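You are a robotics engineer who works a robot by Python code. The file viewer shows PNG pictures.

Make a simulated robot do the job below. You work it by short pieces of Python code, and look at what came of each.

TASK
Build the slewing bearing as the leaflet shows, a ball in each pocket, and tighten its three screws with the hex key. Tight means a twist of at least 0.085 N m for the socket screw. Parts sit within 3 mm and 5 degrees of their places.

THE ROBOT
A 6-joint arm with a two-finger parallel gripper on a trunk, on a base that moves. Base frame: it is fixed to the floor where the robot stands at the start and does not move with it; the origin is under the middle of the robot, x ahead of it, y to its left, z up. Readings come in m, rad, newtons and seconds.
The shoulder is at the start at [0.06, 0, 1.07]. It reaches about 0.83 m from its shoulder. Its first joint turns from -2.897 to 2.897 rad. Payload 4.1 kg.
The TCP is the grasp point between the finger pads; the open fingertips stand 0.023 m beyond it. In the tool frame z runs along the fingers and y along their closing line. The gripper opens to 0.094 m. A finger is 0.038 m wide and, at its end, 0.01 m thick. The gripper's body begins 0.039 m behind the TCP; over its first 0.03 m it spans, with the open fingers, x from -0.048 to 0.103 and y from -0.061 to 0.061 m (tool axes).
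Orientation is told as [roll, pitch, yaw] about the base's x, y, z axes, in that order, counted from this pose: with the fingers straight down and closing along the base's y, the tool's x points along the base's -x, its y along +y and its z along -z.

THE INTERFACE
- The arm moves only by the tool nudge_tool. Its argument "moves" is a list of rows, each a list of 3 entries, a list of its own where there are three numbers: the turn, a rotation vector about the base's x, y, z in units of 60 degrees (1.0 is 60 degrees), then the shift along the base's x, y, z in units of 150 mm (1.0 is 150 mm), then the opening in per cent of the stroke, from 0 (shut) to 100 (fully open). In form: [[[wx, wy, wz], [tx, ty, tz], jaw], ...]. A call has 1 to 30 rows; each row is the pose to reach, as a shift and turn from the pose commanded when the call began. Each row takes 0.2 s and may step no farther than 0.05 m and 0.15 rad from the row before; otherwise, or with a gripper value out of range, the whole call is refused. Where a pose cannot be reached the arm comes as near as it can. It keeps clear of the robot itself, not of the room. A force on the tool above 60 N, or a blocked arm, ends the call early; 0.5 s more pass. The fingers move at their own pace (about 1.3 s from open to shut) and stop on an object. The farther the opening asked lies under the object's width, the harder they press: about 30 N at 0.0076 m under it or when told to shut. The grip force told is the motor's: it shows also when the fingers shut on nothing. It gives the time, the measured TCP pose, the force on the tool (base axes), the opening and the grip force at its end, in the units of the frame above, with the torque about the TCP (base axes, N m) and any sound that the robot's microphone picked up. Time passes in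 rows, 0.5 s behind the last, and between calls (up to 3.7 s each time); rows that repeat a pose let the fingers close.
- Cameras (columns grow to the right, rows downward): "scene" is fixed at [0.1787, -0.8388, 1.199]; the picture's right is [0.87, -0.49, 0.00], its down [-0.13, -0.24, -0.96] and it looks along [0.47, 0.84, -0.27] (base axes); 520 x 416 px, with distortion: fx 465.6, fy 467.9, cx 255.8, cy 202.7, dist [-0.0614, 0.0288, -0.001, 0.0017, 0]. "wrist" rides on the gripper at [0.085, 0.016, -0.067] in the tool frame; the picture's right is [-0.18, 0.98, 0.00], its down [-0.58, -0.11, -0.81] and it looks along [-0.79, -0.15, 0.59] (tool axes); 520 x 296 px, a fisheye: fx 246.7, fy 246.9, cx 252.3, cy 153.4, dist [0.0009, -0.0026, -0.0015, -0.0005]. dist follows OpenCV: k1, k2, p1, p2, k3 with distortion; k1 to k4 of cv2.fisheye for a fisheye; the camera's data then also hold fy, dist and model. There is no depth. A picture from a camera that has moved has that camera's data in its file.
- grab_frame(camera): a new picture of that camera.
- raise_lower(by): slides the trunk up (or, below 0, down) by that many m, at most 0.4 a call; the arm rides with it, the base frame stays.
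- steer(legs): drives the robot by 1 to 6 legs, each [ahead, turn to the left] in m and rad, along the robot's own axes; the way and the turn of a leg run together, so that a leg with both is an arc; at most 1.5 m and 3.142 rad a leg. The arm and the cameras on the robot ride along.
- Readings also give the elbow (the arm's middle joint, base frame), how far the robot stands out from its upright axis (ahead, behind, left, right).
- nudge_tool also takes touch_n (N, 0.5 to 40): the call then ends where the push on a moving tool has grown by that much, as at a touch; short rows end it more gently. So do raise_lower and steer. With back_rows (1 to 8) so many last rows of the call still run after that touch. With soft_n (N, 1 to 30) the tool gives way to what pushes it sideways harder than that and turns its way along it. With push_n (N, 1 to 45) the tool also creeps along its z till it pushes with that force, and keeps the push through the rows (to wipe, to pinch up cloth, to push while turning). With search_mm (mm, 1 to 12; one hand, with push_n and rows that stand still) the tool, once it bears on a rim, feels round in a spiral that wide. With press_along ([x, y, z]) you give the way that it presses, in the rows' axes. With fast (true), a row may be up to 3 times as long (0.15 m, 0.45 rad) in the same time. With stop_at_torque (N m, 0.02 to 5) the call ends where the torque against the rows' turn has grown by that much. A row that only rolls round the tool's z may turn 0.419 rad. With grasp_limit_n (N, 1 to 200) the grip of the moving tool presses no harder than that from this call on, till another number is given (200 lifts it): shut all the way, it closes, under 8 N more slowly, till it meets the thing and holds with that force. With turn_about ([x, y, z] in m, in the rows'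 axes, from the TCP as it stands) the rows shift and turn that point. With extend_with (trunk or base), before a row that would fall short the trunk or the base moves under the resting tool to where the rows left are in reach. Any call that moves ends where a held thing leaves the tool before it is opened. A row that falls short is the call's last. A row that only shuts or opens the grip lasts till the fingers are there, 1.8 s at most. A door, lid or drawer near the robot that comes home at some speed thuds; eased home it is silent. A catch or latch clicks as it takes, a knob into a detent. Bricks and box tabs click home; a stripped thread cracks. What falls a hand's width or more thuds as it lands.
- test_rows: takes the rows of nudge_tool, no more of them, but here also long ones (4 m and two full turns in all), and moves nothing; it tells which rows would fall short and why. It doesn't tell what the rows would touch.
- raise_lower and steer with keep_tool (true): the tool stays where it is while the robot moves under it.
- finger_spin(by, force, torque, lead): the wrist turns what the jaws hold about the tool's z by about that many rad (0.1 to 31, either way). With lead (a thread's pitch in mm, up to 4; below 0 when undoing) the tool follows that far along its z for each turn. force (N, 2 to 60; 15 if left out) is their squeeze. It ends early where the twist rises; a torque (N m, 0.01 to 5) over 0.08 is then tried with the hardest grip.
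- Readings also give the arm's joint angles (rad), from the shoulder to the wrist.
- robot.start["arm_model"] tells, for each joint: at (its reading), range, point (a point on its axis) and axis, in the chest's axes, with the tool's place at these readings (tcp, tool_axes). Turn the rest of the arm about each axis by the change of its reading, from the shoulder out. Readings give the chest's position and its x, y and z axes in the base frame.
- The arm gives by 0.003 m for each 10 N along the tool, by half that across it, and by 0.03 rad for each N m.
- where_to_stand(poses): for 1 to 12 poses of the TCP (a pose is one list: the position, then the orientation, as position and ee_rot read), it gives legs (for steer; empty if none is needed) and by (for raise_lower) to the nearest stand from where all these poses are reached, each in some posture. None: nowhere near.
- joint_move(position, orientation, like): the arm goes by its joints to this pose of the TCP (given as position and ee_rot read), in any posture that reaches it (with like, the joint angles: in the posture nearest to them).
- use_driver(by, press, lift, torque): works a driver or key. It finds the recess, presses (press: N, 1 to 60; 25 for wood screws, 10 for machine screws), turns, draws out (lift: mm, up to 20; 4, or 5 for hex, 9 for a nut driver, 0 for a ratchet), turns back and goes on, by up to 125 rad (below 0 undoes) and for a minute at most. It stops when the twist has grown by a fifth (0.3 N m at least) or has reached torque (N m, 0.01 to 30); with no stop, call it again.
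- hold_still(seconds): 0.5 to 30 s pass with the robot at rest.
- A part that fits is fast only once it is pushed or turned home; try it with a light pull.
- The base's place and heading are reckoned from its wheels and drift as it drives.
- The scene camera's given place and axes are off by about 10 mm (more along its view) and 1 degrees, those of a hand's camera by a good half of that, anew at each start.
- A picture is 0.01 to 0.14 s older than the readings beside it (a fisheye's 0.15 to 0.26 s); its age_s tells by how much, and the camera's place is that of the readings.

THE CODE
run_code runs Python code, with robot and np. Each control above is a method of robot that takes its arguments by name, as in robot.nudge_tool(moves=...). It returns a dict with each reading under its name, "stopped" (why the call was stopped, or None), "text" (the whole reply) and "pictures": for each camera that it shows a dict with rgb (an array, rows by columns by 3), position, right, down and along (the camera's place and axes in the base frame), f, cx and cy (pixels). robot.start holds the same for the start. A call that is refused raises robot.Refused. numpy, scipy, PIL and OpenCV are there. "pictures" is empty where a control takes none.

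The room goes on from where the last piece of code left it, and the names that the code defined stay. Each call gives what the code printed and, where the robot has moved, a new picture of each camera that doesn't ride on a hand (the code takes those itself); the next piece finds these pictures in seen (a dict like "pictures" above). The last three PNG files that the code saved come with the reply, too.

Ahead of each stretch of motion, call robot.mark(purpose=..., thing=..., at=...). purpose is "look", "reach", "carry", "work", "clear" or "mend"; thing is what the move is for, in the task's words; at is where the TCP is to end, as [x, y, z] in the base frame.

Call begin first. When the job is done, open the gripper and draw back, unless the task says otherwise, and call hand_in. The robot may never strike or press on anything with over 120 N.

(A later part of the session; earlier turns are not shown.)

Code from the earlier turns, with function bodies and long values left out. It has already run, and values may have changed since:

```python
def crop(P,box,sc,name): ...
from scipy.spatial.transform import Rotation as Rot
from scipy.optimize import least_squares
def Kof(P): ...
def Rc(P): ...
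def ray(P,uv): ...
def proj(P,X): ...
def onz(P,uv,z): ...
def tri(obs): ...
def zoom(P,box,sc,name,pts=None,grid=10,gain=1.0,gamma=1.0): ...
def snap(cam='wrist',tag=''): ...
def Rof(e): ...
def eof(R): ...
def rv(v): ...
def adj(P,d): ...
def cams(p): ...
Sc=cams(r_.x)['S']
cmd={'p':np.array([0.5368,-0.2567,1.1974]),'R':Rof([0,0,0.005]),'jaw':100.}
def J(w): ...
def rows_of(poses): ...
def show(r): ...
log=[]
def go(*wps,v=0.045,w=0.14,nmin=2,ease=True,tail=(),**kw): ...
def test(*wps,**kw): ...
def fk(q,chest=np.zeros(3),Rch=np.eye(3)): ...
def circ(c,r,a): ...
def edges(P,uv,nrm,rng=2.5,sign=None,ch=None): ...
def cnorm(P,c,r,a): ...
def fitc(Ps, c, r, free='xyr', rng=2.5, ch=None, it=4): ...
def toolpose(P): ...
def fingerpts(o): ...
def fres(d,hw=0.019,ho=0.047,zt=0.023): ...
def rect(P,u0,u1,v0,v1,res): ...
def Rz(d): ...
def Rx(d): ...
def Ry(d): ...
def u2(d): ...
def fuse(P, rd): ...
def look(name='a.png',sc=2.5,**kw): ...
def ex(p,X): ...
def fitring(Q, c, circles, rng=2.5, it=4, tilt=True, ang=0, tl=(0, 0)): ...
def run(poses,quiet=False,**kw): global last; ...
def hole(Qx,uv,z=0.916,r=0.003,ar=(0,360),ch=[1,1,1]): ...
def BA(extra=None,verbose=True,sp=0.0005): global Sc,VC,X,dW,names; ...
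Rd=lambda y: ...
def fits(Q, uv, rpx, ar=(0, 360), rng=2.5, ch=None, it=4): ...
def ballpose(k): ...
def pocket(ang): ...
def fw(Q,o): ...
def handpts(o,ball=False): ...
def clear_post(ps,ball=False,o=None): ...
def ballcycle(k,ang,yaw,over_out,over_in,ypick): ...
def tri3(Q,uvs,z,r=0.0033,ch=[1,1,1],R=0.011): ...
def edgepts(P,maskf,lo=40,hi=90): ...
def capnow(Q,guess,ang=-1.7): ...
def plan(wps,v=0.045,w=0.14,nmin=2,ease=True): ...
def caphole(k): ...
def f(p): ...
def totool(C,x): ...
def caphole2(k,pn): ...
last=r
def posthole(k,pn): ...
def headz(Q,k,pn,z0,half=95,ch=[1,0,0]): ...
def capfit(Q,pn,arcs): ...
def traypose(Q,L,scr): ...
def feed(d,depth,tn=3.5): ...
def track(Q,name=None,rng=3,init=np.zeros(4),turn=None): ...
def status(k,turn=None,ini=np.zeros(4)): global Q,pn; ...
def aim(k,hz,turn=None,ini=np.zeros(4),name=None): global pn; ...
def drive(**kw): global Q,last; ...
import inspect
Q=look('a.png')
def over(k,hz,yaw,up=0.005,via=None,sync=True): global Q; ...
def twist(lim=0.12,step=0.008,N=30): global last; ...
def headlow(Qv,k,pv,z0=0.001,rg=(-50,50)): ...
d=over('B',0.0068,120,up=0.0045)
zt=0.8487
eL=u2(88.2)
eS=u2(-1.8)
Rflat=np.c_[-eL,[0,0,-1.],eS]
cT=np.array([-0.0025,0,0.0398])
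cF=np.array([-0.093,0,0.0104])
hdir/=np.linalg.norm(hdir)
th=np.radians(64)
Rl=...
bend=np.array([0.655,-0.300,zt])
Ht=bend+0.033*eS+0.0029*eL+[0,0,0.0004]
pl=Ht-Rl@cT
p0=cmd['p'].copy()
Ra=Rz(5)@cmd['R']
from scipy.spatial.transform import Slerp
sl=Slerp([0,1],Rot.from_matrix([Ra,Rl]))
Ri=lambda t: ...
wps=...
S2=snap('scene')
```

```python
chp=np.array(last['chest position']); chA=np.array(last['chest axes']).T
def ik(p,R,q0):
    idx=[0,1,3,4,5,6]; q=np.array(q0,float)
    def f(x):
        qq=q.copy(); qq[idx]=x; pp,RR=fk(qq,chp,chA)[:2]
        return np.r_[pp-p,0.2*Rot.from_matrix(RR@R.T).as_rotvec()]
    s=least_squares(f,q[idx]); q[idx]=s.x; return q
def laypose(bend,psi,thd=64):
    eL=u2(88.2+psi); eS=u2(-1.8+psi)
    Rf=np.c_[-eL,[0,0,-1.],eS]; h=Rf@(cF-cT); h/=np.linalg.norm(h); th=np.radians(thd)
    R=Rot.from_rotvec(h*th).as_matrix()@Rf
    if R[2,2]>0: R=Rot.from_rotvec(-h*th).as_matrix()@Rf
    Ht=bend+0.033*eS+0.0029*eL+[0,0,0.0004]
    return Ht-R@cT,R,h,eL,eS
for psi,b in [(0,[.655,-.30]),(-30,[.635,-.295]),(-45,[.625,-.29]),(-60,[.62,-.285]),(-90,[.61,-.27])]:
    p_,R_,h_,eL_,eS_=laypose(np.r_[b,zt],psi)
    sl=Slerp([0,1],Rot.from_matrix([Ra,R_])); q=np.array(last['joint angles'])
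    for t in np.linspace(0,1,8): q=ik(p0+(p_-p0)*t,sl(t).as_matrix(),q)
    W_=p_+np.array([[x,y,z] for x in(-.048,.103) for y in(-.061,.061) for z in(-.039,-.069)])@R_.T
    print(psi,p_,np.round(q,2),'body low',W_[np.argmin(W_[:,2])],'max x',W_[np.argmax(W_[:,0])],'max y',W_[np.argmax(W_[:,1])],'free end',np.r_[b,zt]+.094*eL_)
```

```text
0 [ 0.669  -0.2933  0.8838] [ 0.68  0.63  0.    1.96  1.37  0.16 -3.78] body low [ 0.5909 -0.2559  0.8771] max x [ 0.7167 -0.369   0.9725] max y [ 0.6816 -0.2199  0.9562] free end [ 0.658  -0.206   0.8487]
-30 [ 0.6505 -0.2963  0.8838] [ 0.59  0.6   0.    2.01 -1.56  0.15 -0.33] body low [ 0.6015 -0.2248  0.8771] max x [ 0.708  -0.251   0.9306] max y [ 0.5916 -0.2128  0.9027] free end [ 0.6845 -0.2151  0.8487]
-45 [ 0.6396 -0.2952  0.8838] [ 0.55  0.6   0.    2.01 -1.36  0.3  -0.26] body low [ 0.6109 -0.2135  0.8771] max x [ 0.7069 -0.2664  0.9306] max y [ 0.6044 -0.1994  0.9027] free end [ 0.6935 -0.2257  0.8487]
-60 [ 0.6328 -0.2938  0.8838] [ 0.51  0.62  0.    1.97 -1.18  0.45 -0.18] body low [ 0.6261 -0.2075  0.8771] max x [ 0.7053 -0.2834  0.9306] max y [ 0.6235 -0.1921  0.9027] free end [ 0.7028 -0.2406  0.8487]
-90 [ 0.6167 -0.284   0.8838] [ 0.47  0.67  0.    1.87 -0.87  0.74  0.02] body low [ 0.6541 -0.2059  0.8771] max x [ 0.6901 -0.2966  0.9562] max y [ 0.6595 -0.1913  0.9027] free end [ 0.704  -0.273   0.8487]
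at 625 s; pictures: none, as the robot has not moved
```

```python
bend=np.array([0.610,-0.270,zt])
pl,Rl,hdir,eL,eS=laypose(bend,-90)
sl=Slerp([0,1],Rot.from_matrix([Ra,Rl])); Ri=lambda t: sl(t).as_matrix()
wps=[(p0+[0,0,0.0005],Ra,0),(p0+[0,0,0.008],Ra,0),(p0+[0,-0.004,0.022],Ri(0.03),0),(np.array([0.619,-0.16,0.995]),Ri(0.4),0),(np.array([0.617,-0.262,0.945]),Ri(0.9),0),(pl+[0,0,0.010],Rl,0)]
ps=plan(wps,0.035,0.1); tr=robot.test_rows(moves=rows_of(ps))['text']; print(len(ps),tr)
for p_,R_,_ in ps[:6]: print(1000*(p_-p0))
if 'short' not in tr or 'no row' in tr.lower():
    robot.mark(purpose='carry',thing='hex key, to lay it flat for its rest',at=[float(x) for x in pl])
    r=go(wps[0],wps[1],v=0.005,ease=False) if False else None
    first=[(p0+[0,0,z],Ra,0) for z in (0.0003,0.003,0.009)]
    sv=dict(cmd); cmd.update(p=first[-1][0],R=Ra); rest=plan(wps[2:],0.04,0.1); cmd.update(sv)
    r=run(first+rest)
    Q=look('a.png')
    S2=snap('scene'); zoom(S2,(230,190,400,330),7,'c.png',pts=proj(Sc,Q['p']+np.array([cT,cF])@Q['R'].T-[0,0,0.0015]))
```

```text
13 every row is in reach
[0.     0.     0.0654]
[ 0.     -0.367  12.1206]
[ -0.0374 -18.1071  24.2623]
[ -0.2034 -53.6396  26.0764]
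[ -0.4396 -89.0458  26.4468]
[  -0.9315 -121.287    19.8224]
t 627.7 stop None pos [0.6179, -0.2836, 0.8945] rot [-0.475, 0.281, 0.141] F [0.7, -0.6, -0.3] T [0.02, 0.02, 0.0] open 0.0046 gf 29.7
    {'joint angles': [0.468, 0.646, 0.0, 1.868, -0.848, 0.757, -0.003], "joints allow a turn about the tool's z of": [2.967, -2.967]} cmd [ 0.6167 -0.284   0.8938] [-0.4739  0.2814  0.1412]
view 78 tool [ 0.6182 -0.2843  0.8948] [-27.1962  16.0683   8.1124] err vs cmd mm [ 1.4965 -0.2098  0.9757] deg [-0.0364 -0.0603  0.0333] spread [0.7282 1.3141 0.8518]
at 628 s; pictures: scene, a.png, c.png
```

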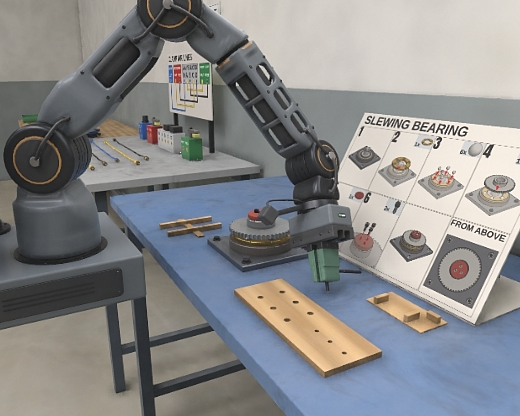

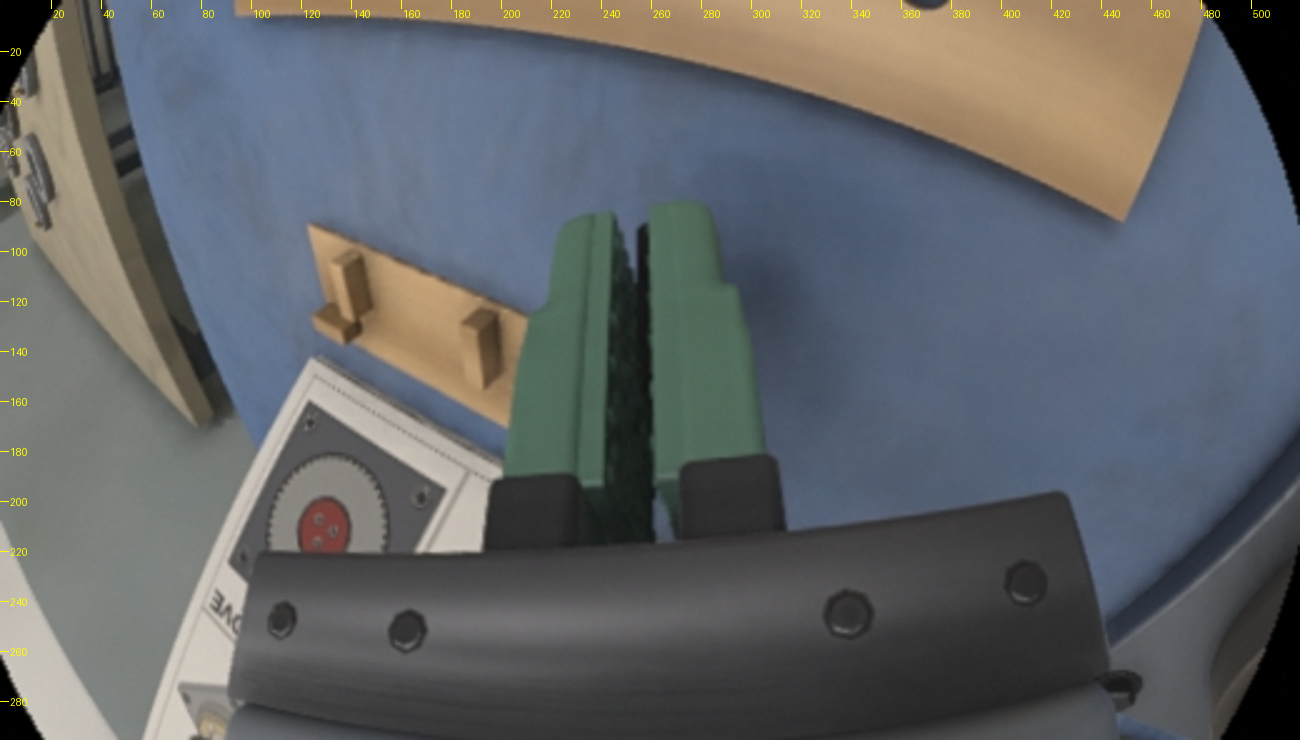

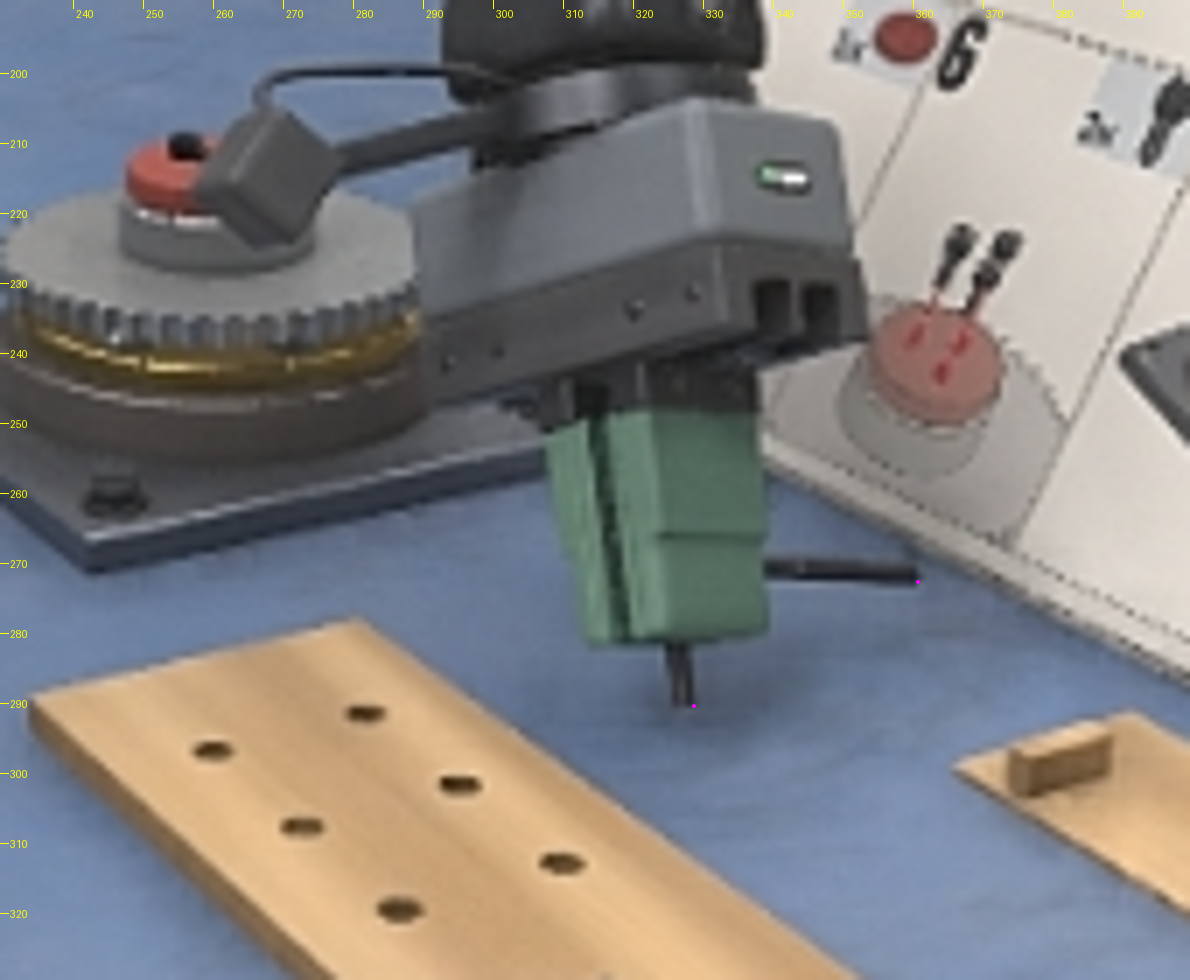

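```python
p1=cmd['p'].copy()
zs=[0.002,0.005,0.0075,0.009,0.010,0.0107,0.0114,0.0121,0.0128,0.0135]
r=run([(p1-[0,0,z],cmd['R'],0) for z in zs],touch_n=2.0)
Q=look('a.png'); print('ends z',(Q['p']+np.array([cT,cF])@Q['R'].T))
S2=snap('scene'); zoom(S2,(290,240,390,320),12,'c.png',pts=proj(Sc,Q['p']+np.array([cT,cF])@Q['R'].T-[0,0,0.0015]))
```

```text
t 630.0 stop stopped in row 9: the force on the tool changed by as much as was asked; the commanded pose now lies on the row's line, as far along as the tool got pos [0.6177, -0.284, 0.8833] rot [-0.473, 0.28, 0.142] F [0.4, 0.5, -0.2] T [0.02, -0.02, 0.02] open 0.0046 gf 29.5
    {'joint angles': [0.468, 0.672, 0.0, 1.868, -0.867, 0.74, 0.023], "joints allow a turn about the tool's z of": [2.967, -2.967], 'stopped in row 9': "the force on the tool changed by as much as was asked; the commanded pose now lies on the row's line, as far along as the tool got"} cmd [ 0.6167 -0.284   0.8835] [-0.4739  0.2814  0.1412]
view 79 tool [ 0.6179 -0.2838  0.8833] [-27.1078  16.0271   8.1692] err vs cmd mm [ 1.2263  0.2889 -0.1689] deg [ 0.0535 -0.0891  0.0656] spread [0.488  0.4953 0.7164]
ends z [[ 0.6132 -0.3028  0.8486]
 [ 0.7045 -0.2761  0.8488]]
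at 630 s; pictures: scene, a.png, c.png
```

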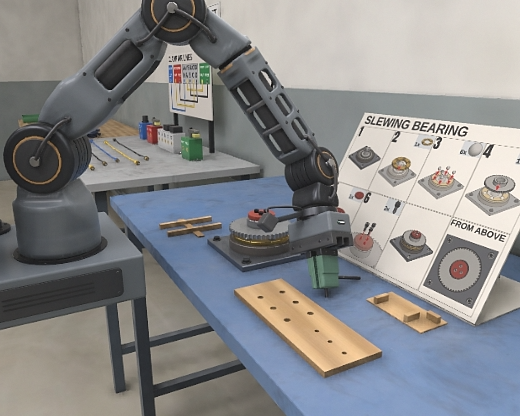

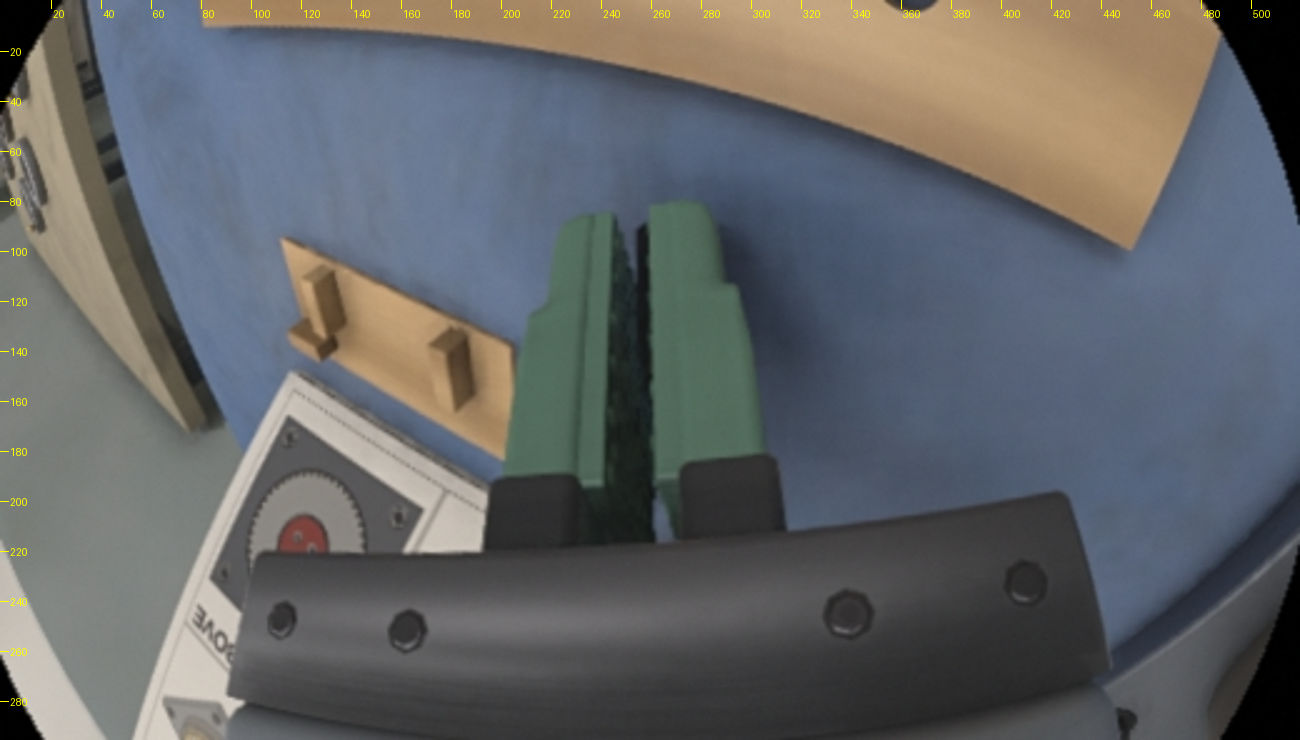

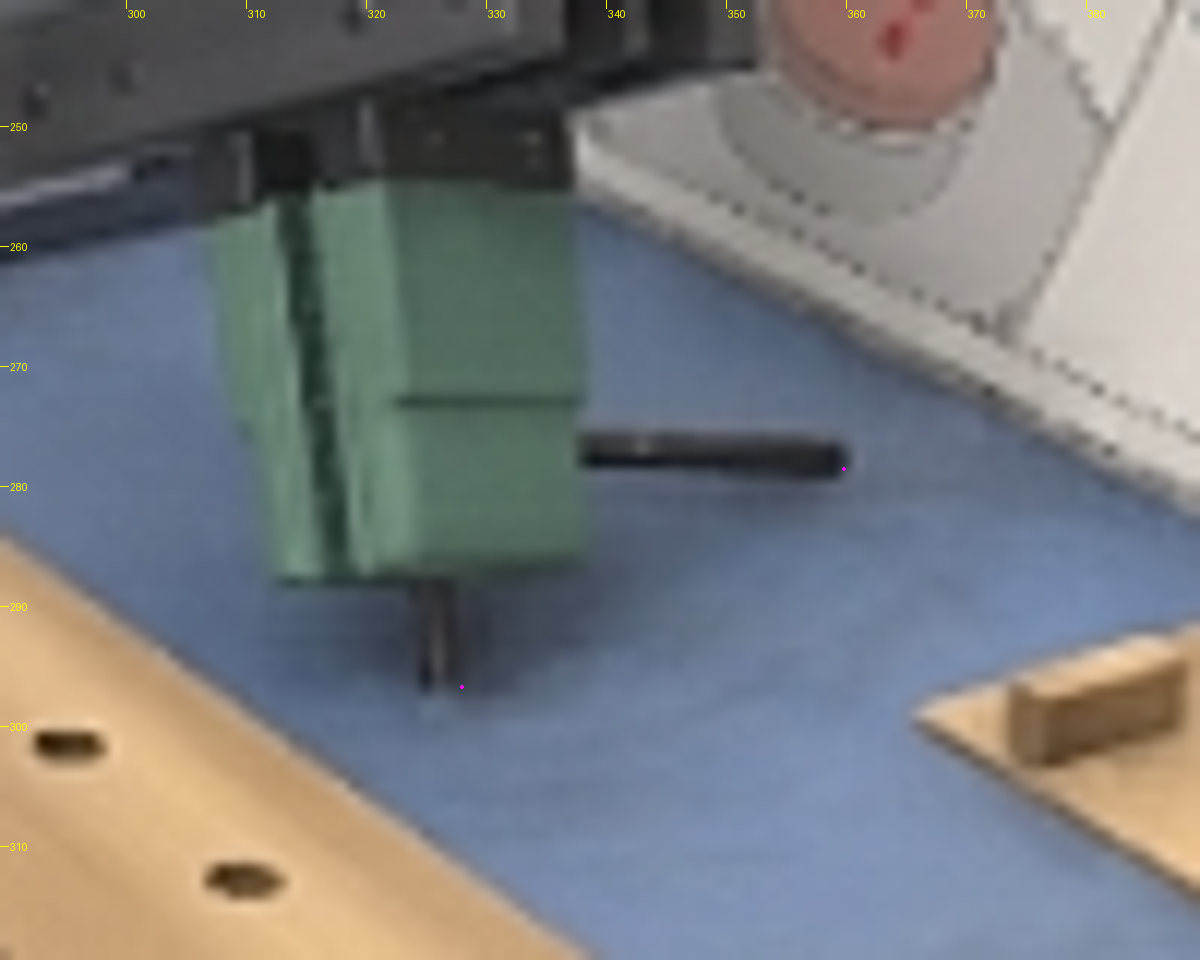

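```python
p1=cmd['p'].copy(); yt=Rl[:,1]; uu=np.array([yt[0],yt[1],0]); uu/=np.linalg.norm(uu); print(yt,uu)
seq=[(0.009,0.0016,-0.0008),(0.013,0.004,-0.0005),(0.017,0.008,0),(0.021,0.013,0),(0.025,0.018,0),(0.029,0.023,0),(0.029,0.028,-0.001),(0.029,0.033,-0.001),(0.029,0.037,0.001)]
ps=[(p1,Rl,J(0.009))]+[(p1+s*uu+[0,0,dz]-(g-0.005)/2*yt,Rl,J(g)) for g,s,dz in seq[1:]]
for p_,_,j in ps: print(1000*(p_-p1),j)
Rg=Rd(-1.8); bflat=bend+[0.0012,0,0]
pg=bflat+0.044*eL+[0,0,0.024]
sv=dict(cmd); cmd.update(p=ps[-1][0],R=Rl,jaw=J(0.029))
sl=Slerp([0,1],Rot.from_matrix([Rl,Rg]))
rest=plan([(ps[-1][0]+[0.006,0.002,0.014],sl(0.25).as_matrix(),J(0.029)),(pg+[0,0,0.026],Rg,J(0.029))],0.03,0.13); cmd.update(sv)
lo=lambda p_,R_,j: min((p_+np.array([[x,y,.023] for x in(-.019,.019) for y in(-1*(j*.00047+.01),j*.00047+.01)])@R_.T)[:,2])-zt
print([round(1000*lo(*x),1) for x in ps+rest])
robot.mark(purpose='carry',thing='hex key: lay it flat on the table',at=[float(x) for x in ps[-1][0]])
r=run(ps)
robot.mark(purpose='reach',thing='hex key, by its long arm',at=[float(x) for x in pg])
r=run(rest)
Q=look('a.png')
S2=snap('scene'); zoom(S2,(290,240,390,320),12,'c.png')
```

```text
[-0.2507  0.8631 -0.4384] [-0.2789  0.9603  0.    ]
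[0. 0. 0.] 9.574468085106384
[-0.1129  0.3888  1.2535] 13.829787234042554
[-0.7273  2.5038  2.6302] 18.085106382978726
[-1.6205  5.5791  3.507 ] 22.340425531914896
[-2.5138  8.6544  4.3837] 26.595744680851062
[-3.4071 11.7297  5.2605] 30.851063829787233
[-4.8018 16.5312  4.2605] 30.851063829787233
[-6.1965 21.3327  4.2605] 30.851063829787233
[-7.3123 25.174   6.2605] 30.851063829787233
[np.float64(3.5), np.float64(3.9), np.float64(4.4), np.float64(4.4), np.float64(4.4), np.float64(4.4), np.float64(3.4), np.float64(3.4), np.float64(5.4), np.float64(12.9), np.float64(22.1), np.float64(24.6), np.float64(26.5), np.float64(27.1), np.float64(27.1), np.float64(27.0), np.float64(27.0)]
t 632.7 stop None pos [0.6095, -0.2579, 0.8898] rot [-0.475, 0.278, 0.142] F [0.2, -0.5, -0.6] T [0.03, 0.04, 0.01] open 0.0285 gf 0.2
    {'joint angles': [0.424, 0.618, 0.0, 1.944, -0.867, 0.744, 0.073], "joints allow a turn about the tool's z of": [2.793, -2.967]} cmd [ 0.6094 -0.2589  0.8898] [-0.4739  0.2814  0.1412]
t 634.6 stop None pos [0.6542, -0.271, 0.8987] rot [0.001, -0.002, -0.029] F [-0.2, -0.4, -0.2] T [-0.01, -0.03, -0.01] open 0.0285 gf 0.1
    {'joint angles': [0.6, 0.679, 0.0, 1.686, 0.003, 0.777, -0.569], "joints allow a turn about the tool's z of": [3.491, -2.443]} cmd [ 0.6552 -0.2714  0.8987] [-0.      0.     -0.0314]
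view 80 tool [ 0.6549 -0.2719  0.8988] [ 0.1072 -0.0519 -1.642 ] err vs cmd mm [-0.2644 -0.5063  0.0736] deg [ 0.1056 -0.0551  0.158 ] spread [1.136  1.7683 0.311 ]
at 635 s; pictures: scene, a.png, c.png
```

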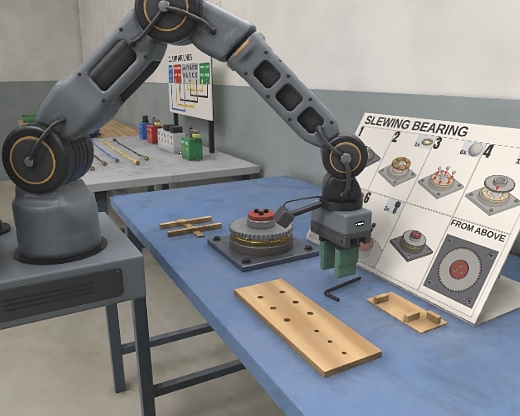

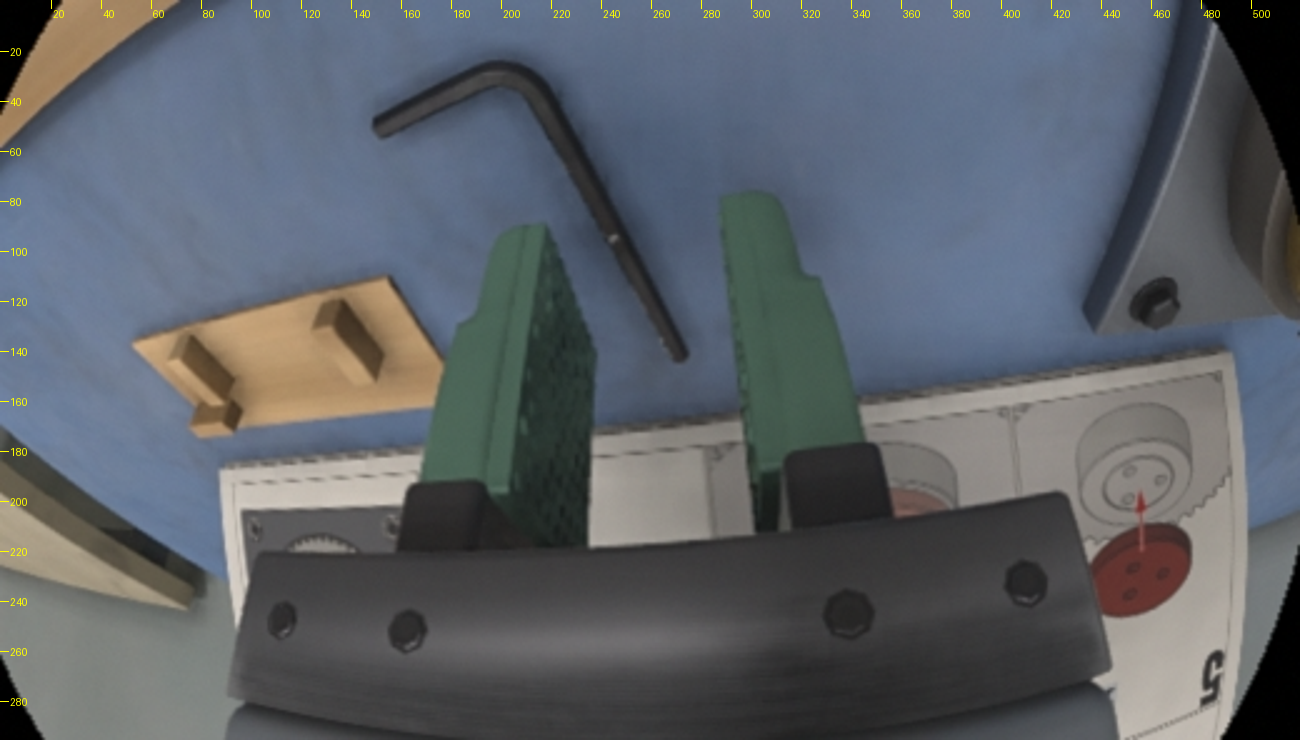

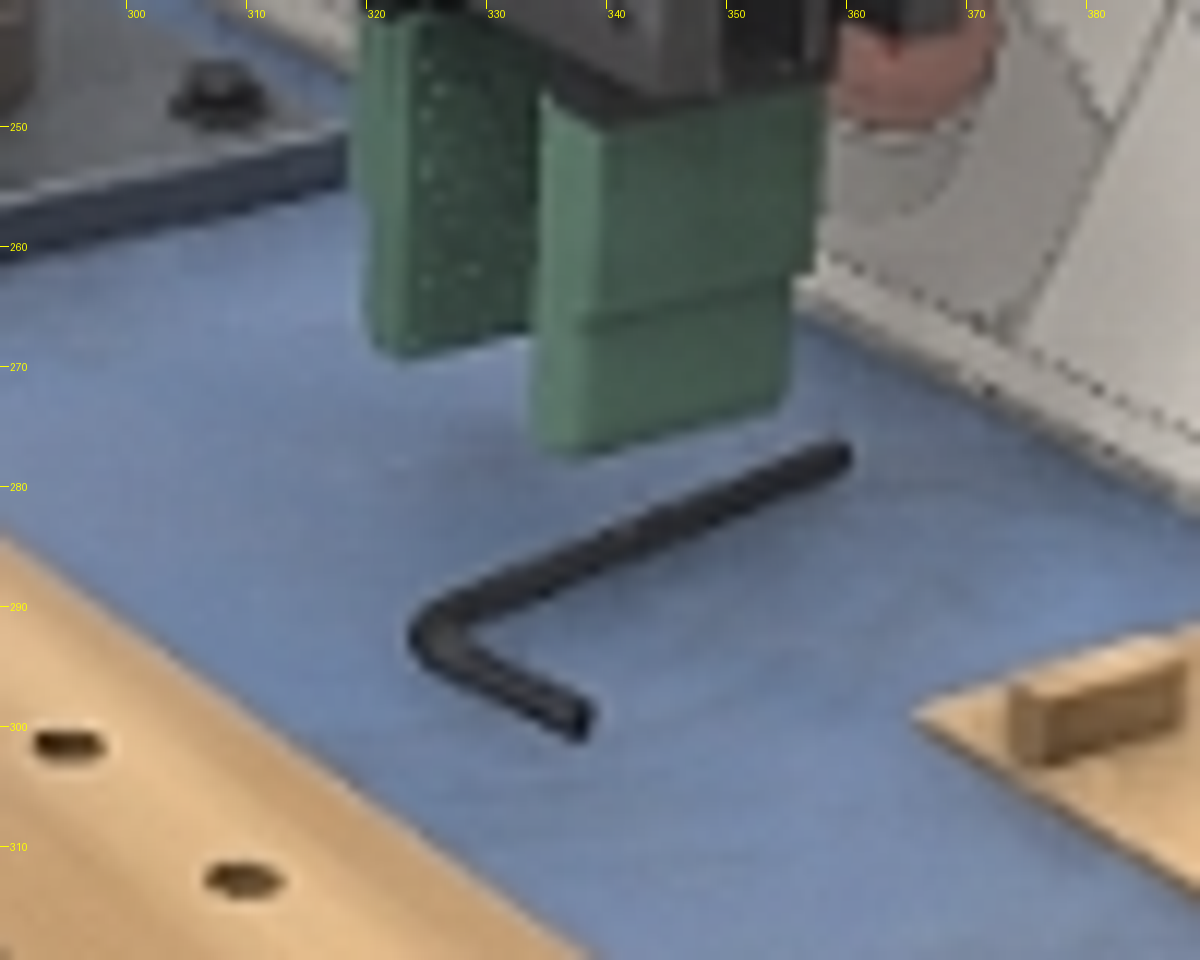

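```python
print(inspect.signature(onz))
img=Q['rgb'].astype(float); from scipy.ndimage import map_coordinates
dark=np.clip((100-img[:,:,2])/50,0,1)
def centre(pa,pb,N=12):
    pa,pb=np.array(pa,float),np.array(pb,float); t=(pb-pa)/np.linalg.norm(pb-pa); nn_=np.array([-t[1],t[0]]); out=[]
    for s in np.linspace(0,1,N):
        c=pa+(pb-pa)*s; o=np.linspace(-9,9,73); P_=c+o[:,None]*nn_
        w_=map_coordinates(dark,[P_[:,1],P_[:,0]],order=1); w_=(w_>0.5)*1.0
        out.append(c+nn_*(o[w_>0].min()+o[w_>0].max())/2)
    return np.array(out)
La=centre((220,49),(270,137)); Sa=centre((156,48),(186,33),6)
LW=np.array([onz(Q,p_,zt+0.0025) for p_ in La]).reshape(-1,3); SW=np.array([onz(Q,p_,zt+0.0025) for p_ in Sa]).reshape(-1,3)
def line(W_): c=W_.mean(0); d_=np.linalg.svd(W_-c)[2][0]; return c,d_*np.sign(d_@(W_[-1]-W_[0]))
cL,dL=line(LW); cS,dS=line(SW[::-1])
t=np.linalg.lstsq(np.c_[dL[:2],-dS[:2]],(cS-cL)[:2],rcond=None)[0]; kb=cL+t[0]*dL
kang=np.degrees(np.arctan2(dL[1],dL[0])); print('bend',kb,'long',kang,'short',np.degrees(np.arctan2(dS[1],dS[0])))
print('free end',np.ravel(onz(Q,(273,143.5),zt+0.0025)),'tip',np.ravel(onz(Q,(150,50.5),zt+0.0025)))
blocks=np.array([[x,y,0.861] for x in(.658,.684) for y in(-.427,-.420,-.363,-.356)]+[[x,y,0.861] for x in(.692,.699) for y in(-.452,-.431)])
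zoom(Q,(40,10,300,190),5,'a.png',pts=np.r_[La,Sa,proj(Q,blocks)])
zoom(S2,(310,265,460,345),8,'c.png',pts=proj(Sc,np.r_[blocks,[kb,kb+0.0935*dL,kb+0.033*dS]]-[0,0,0.0015]))
```

```text
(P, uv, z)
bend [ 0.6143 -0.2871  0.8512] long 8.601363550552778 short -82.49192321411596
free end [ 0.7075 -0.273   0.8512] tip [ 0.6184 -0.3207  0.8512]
at 635 s; pictures: a.png, c.png
```

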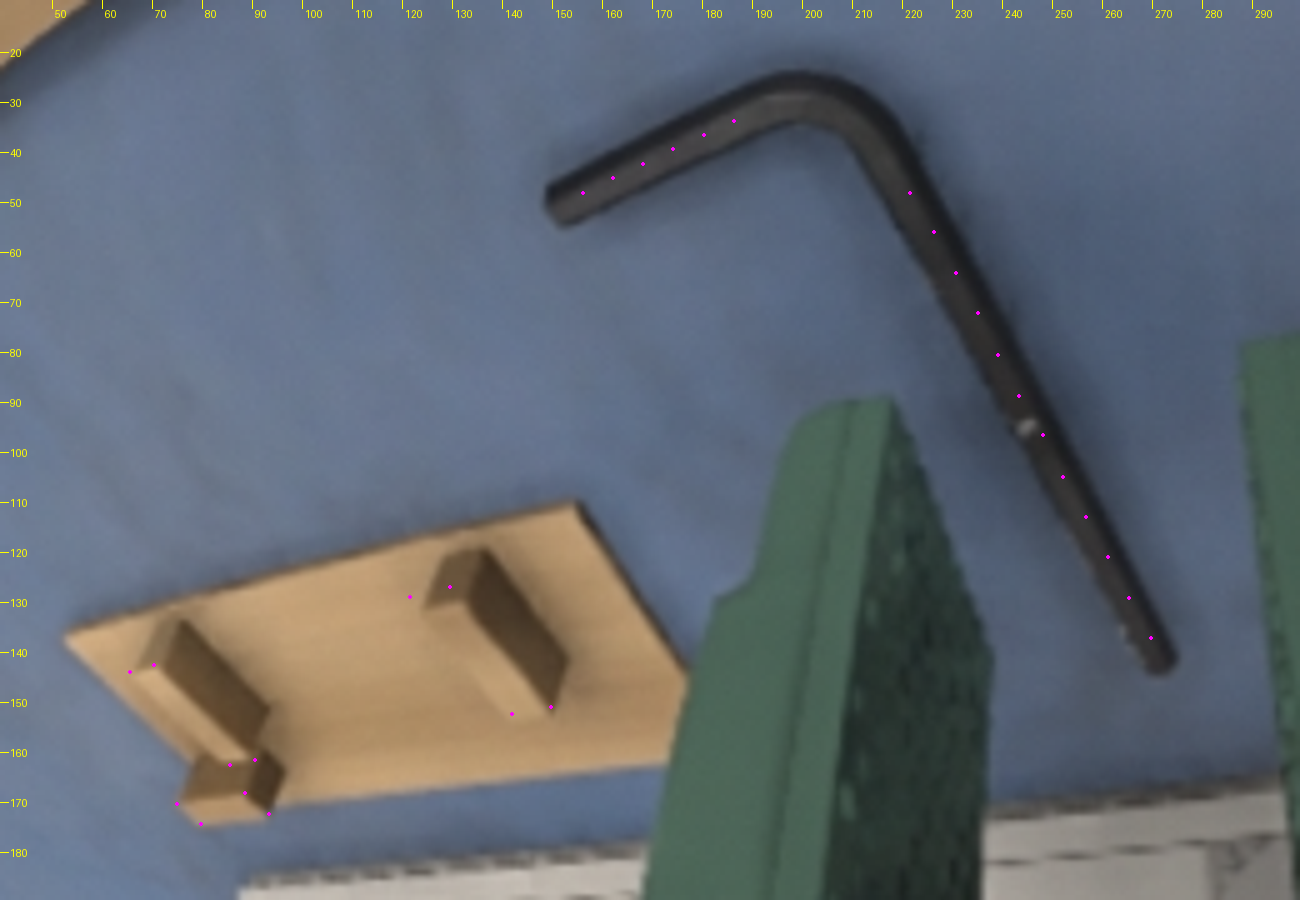

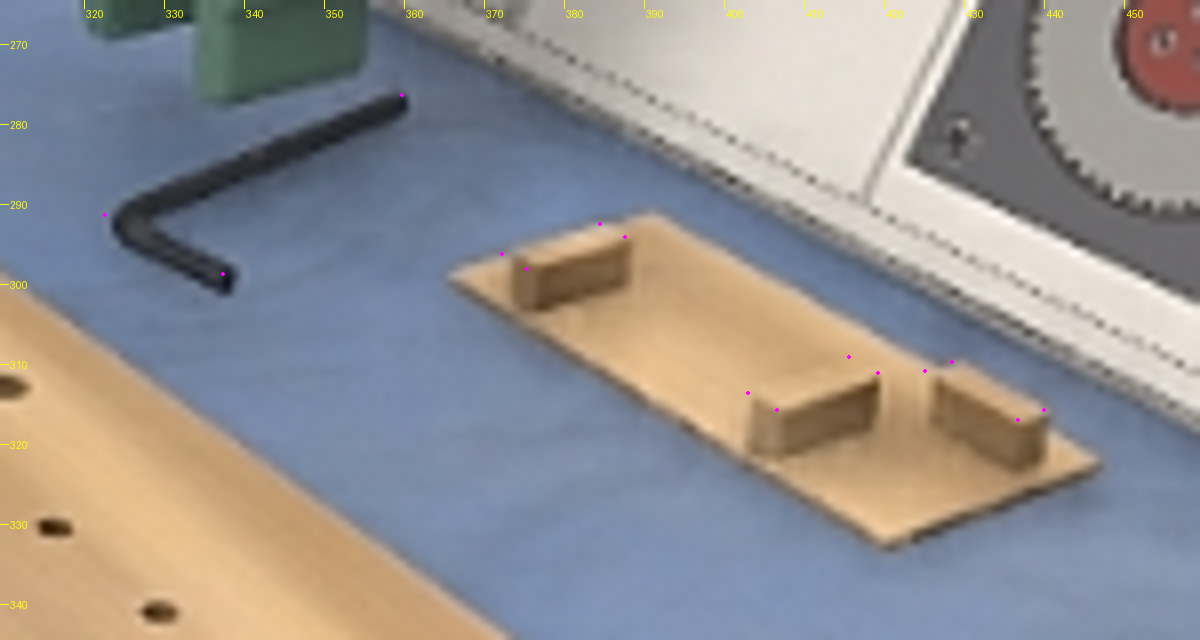

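```python
kang=8.4; Rg=Rd(kang)
pg=np.r_[(kb+0.046*u2(kang))[:2],zt+0.0247]; print(pg)
robot.mark(purpose='reach',thing='hex key, by its long arm',at=[float(x) for x in pg])
r=go((pg+[0,0,0.012],Rg,J(0.024)),(pg,Rg,J(0.018)),v=0.012,w=0.08)
Q=look('a.png',pts=None)
print('key axis in tool mm',1000*(np.array([kb,kb+0.0935*u2(kang)])-Q['p'])@Q['R'])
zoom(Q,(150,10,350,200),5,'a.png',pts=proj(Q,np.array([kb+t*u2(kang) for t in np.linspace(0,.0935,12)])))
```

```text
[ 0.6598 -0.2804  0.8734]
t 636.7 stop None pos [0.6597, -0.2808, 0.8735] rot [0.003, 0.0, 0.15] F [0.2, 0.5, -0.1] T [0.02, -0.01, 0.0] open 0.018 gf 0.1
    {'joint angles': [0.609, 0.754, 0.0, 1.641, 0.003, 0.75, -0.757], "joints allow a turn about the tool's z of": [3.665, -2.269]} cmd [ 0.6598 -0.2804  0.8734] [0.     0.     0.1466]
view 81 tool [ 0.66   -0.2806  0.8734] [0.1794 0.0099 8.6257] err vs cmd mm [ 0.2146 -0.213  -0.0467] deg [0.176  0.0363 0.2257] spread [0.5592 0.301  0.9236]
key axis in tool mm [[ 46.176    0.3546  22.1624]
 [-47.3232  -0.0137  22.1452]]
at 637 s; pictures: scene, a.png
```

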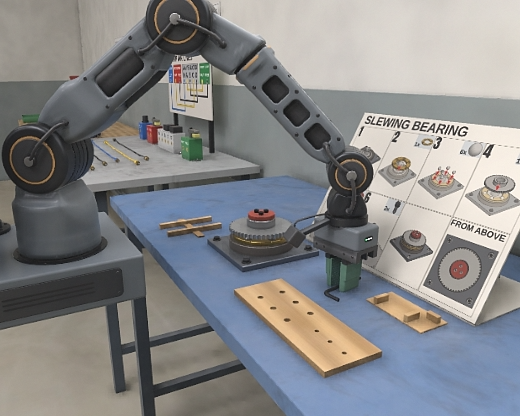

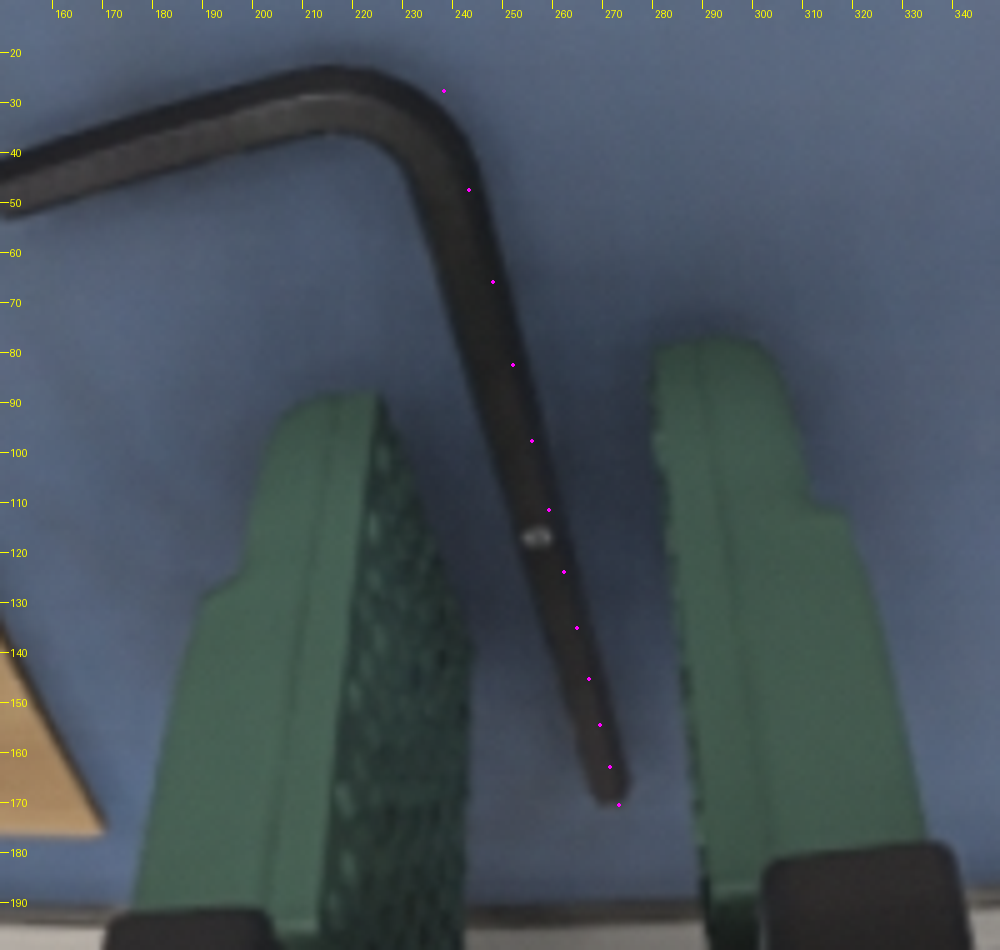

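```python
p1=cmd['p']-[0,0,0.0007]
r=run([(p1,Rg,J(0.014)),(p1,Rg,0)],quiet=True); r=run([(p1,Rg,0)]) if r['gripper_force']<20 else r; show(r)
if 0.004<r['opening']<0.0065 and r['gripper_force']>20:
    Rr=Rd(88.2); pr=np.array([0.6711,-0.3935,0.885])
    robot.mark(purpose='carry',thing='hex key to its rest',at=[float(x) for x in pr])
    r=go((p1+[0,-0.002,0.016],Rd(12),0),(np.array([0.664,-0.335,0.905]),Rd(50),0),(pr+[0,0,0.017],Rd(84),0),(pr+[0,0,0.007],Rr,0),v=0.03,w=0.14)
    Q=look('a.png')
    kf=np.array([[0.046,0,0.0215],[-0.0475,0,0.0215],[0.046,-0.033,0.0215]])
    S2=snap('scene'); zoom(S2,(350,260,460,345),11,'c.png',pts=proj(Sc,Q['p']+kf@Q['R'].T-[0,0,0.0015]))
```

```text
t 637.6 stop None pos [0.6598, -0.2808, 0.8735] rot [0.003, 0.002, 0.14] F [0.4, 0.7, -0.1] T [0.04, 0.01, -0.01] open 0.0046 gf 29.7
    {'joint angles': [0.609, 0.754, 0.0, 1.641, 0.003, 0.749, -0.749], "joints allow a turn about the tool's z of": [3.665, -2.269]} cmd [ 0.6598 -0.2804  0.8727] [0.     0.     0.1466]
t 640.8 stop None pos [0.6709, -0.3933, 0.8904] rot [0.003, 0.006, 1.536] F [-0.4, -0.4, -0.1] T [-0.02, -0.04, 0.01] open 0.0046 gf 30.3
    {'joint angles': [0.759, 0.941, 0.0, 1.216, -0.005, 0.983, -2.285], "joints allow a turn about the tool's z of": [5.236, -0.698]} cmd [ 0.6711 -0.3935  0.892 ] [0.     0.     1.5394]
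view 82 tool [ 0.6712 -0.3935  0.891 ] [ 0.0891  0.3014 87.9163] err vs cmd mm [ 0.0678  0.0265 -1.0086] deg [-0.2982  0.0992 -0.2839] spread [0.6494 0.3818 1.5559]
at 641 s; pictures: scene, a.png, c.png
```

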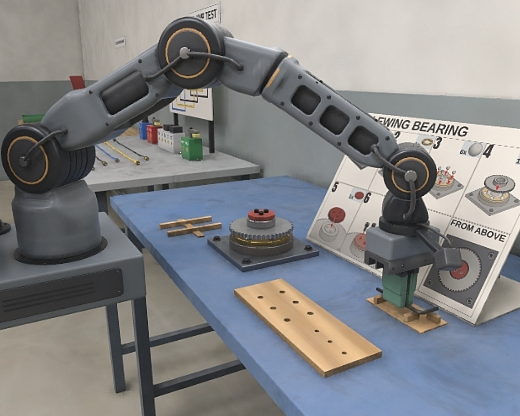

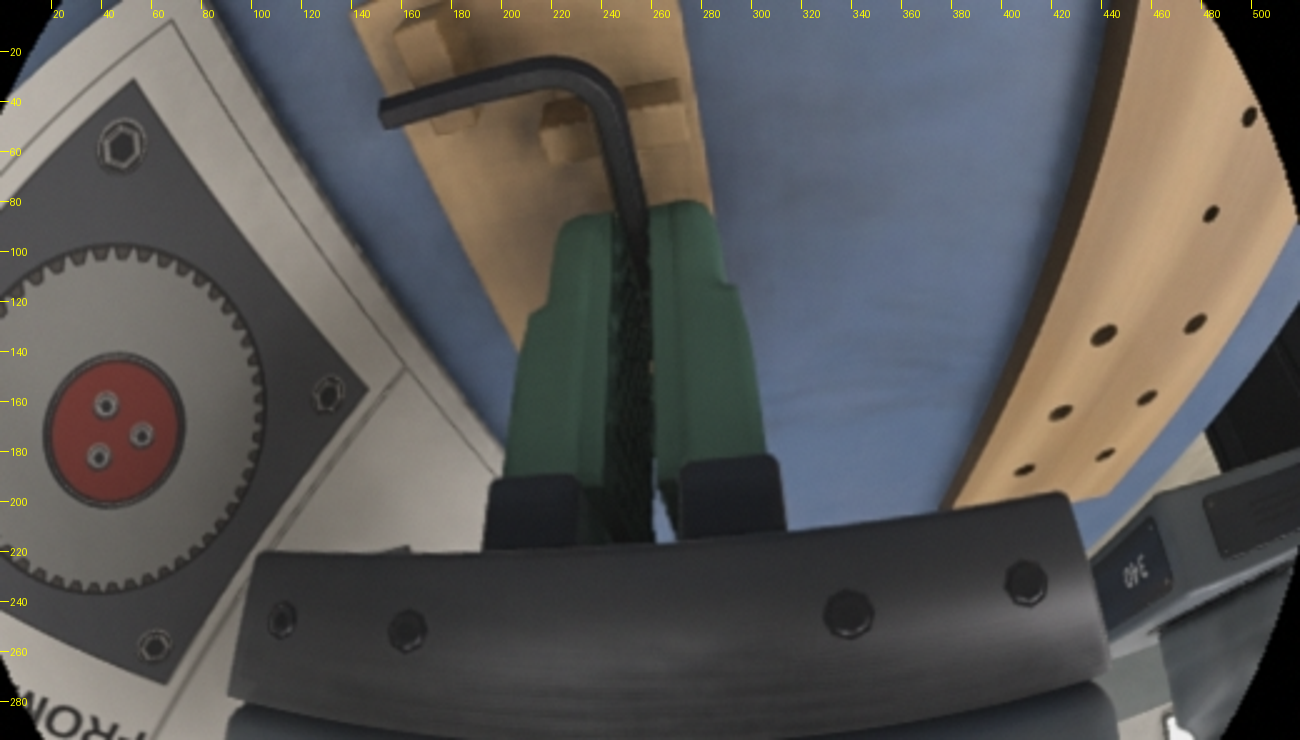

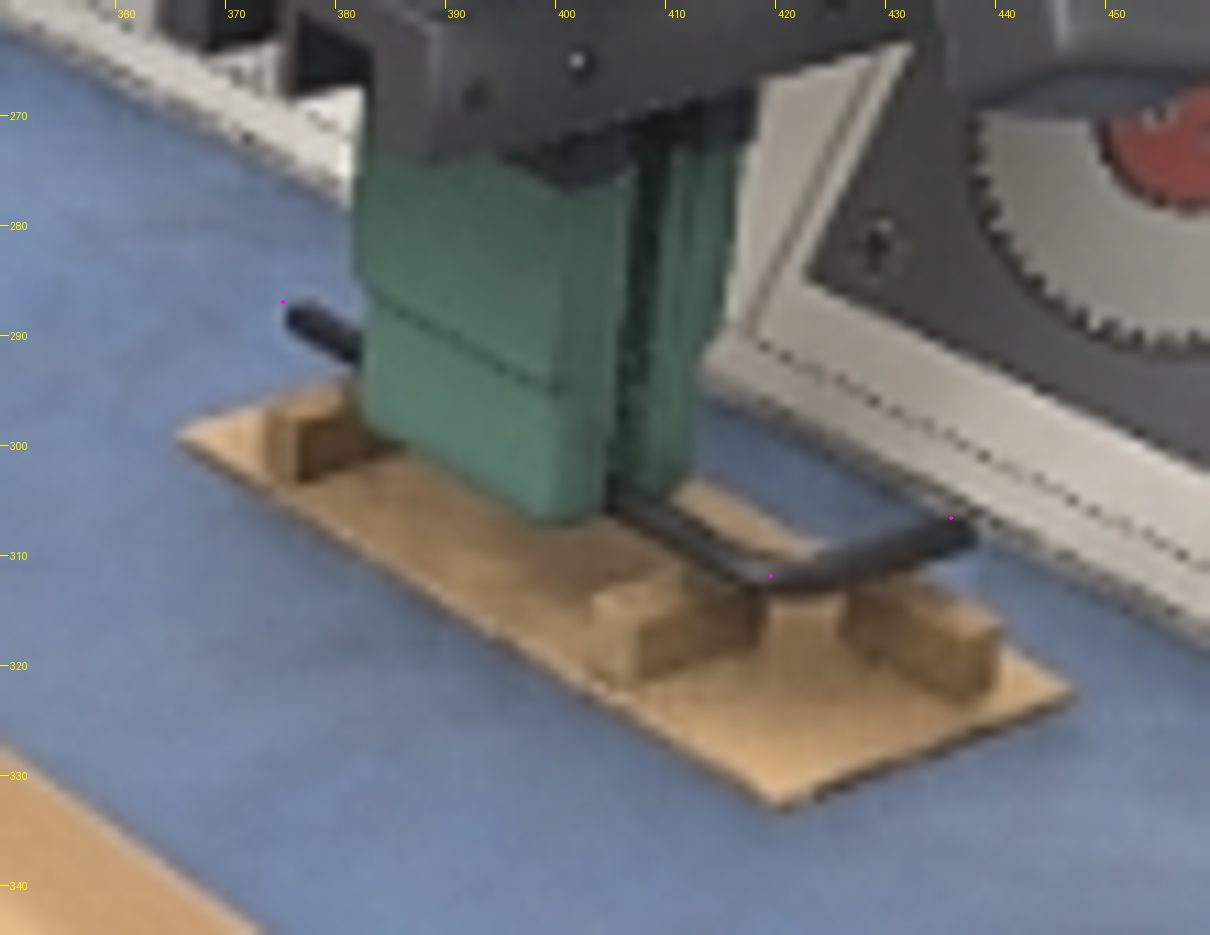

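```python
p1=cmd['p'].copy()
r=run([(p1-[0,0,z],cmd['R'],0) for z in (0.002,0.004,0.005,0.0057,0.0064,0.0071,0.0078)],touch_n=2.0)
Q=look('a.png')
S2=snap('scene'); zoom(S2,(350,260,460,345),11,'c.png')
```

```text
t 642.1 stop stopped in row 4: the force on the tool changed by as much as was asked; the commanded pose now lies on the row's line, as far along as the tool got pos [0.6711, -0.3945, 0.8876] rot [0.001, 0.005, 1.542] F [0.2, -0.4, -0.7] T [-0.01, -0.02, 0.01] open 0.0046 gf 30.0
    {'joint angles': [0.759, 0.949, 0.0, 1.215, -0.005, 0.976, -2.293], "joints allow a turn about the tool's z of": [5.236, -0.698], 'stopped in row 4': "the force on the tool changed by as much as was asked; the commanded pose now lies on the row's line, as far along as the tool got"} cmd [ 0.6711 -0.3935  0.8877] [0.     0.     1.5394]
view 83 tool [ 0.6708 -0.3938  0.8871] [ 0.095   0.2532 88.3576] err vs cmd mm [-0.3347 -0.347  -0.5533] deg [-0.2503  0.1025  0.1574] spread [0.9709 1.143  1.7344]
at 642 s; pictures: scene, a.png, c.png
```

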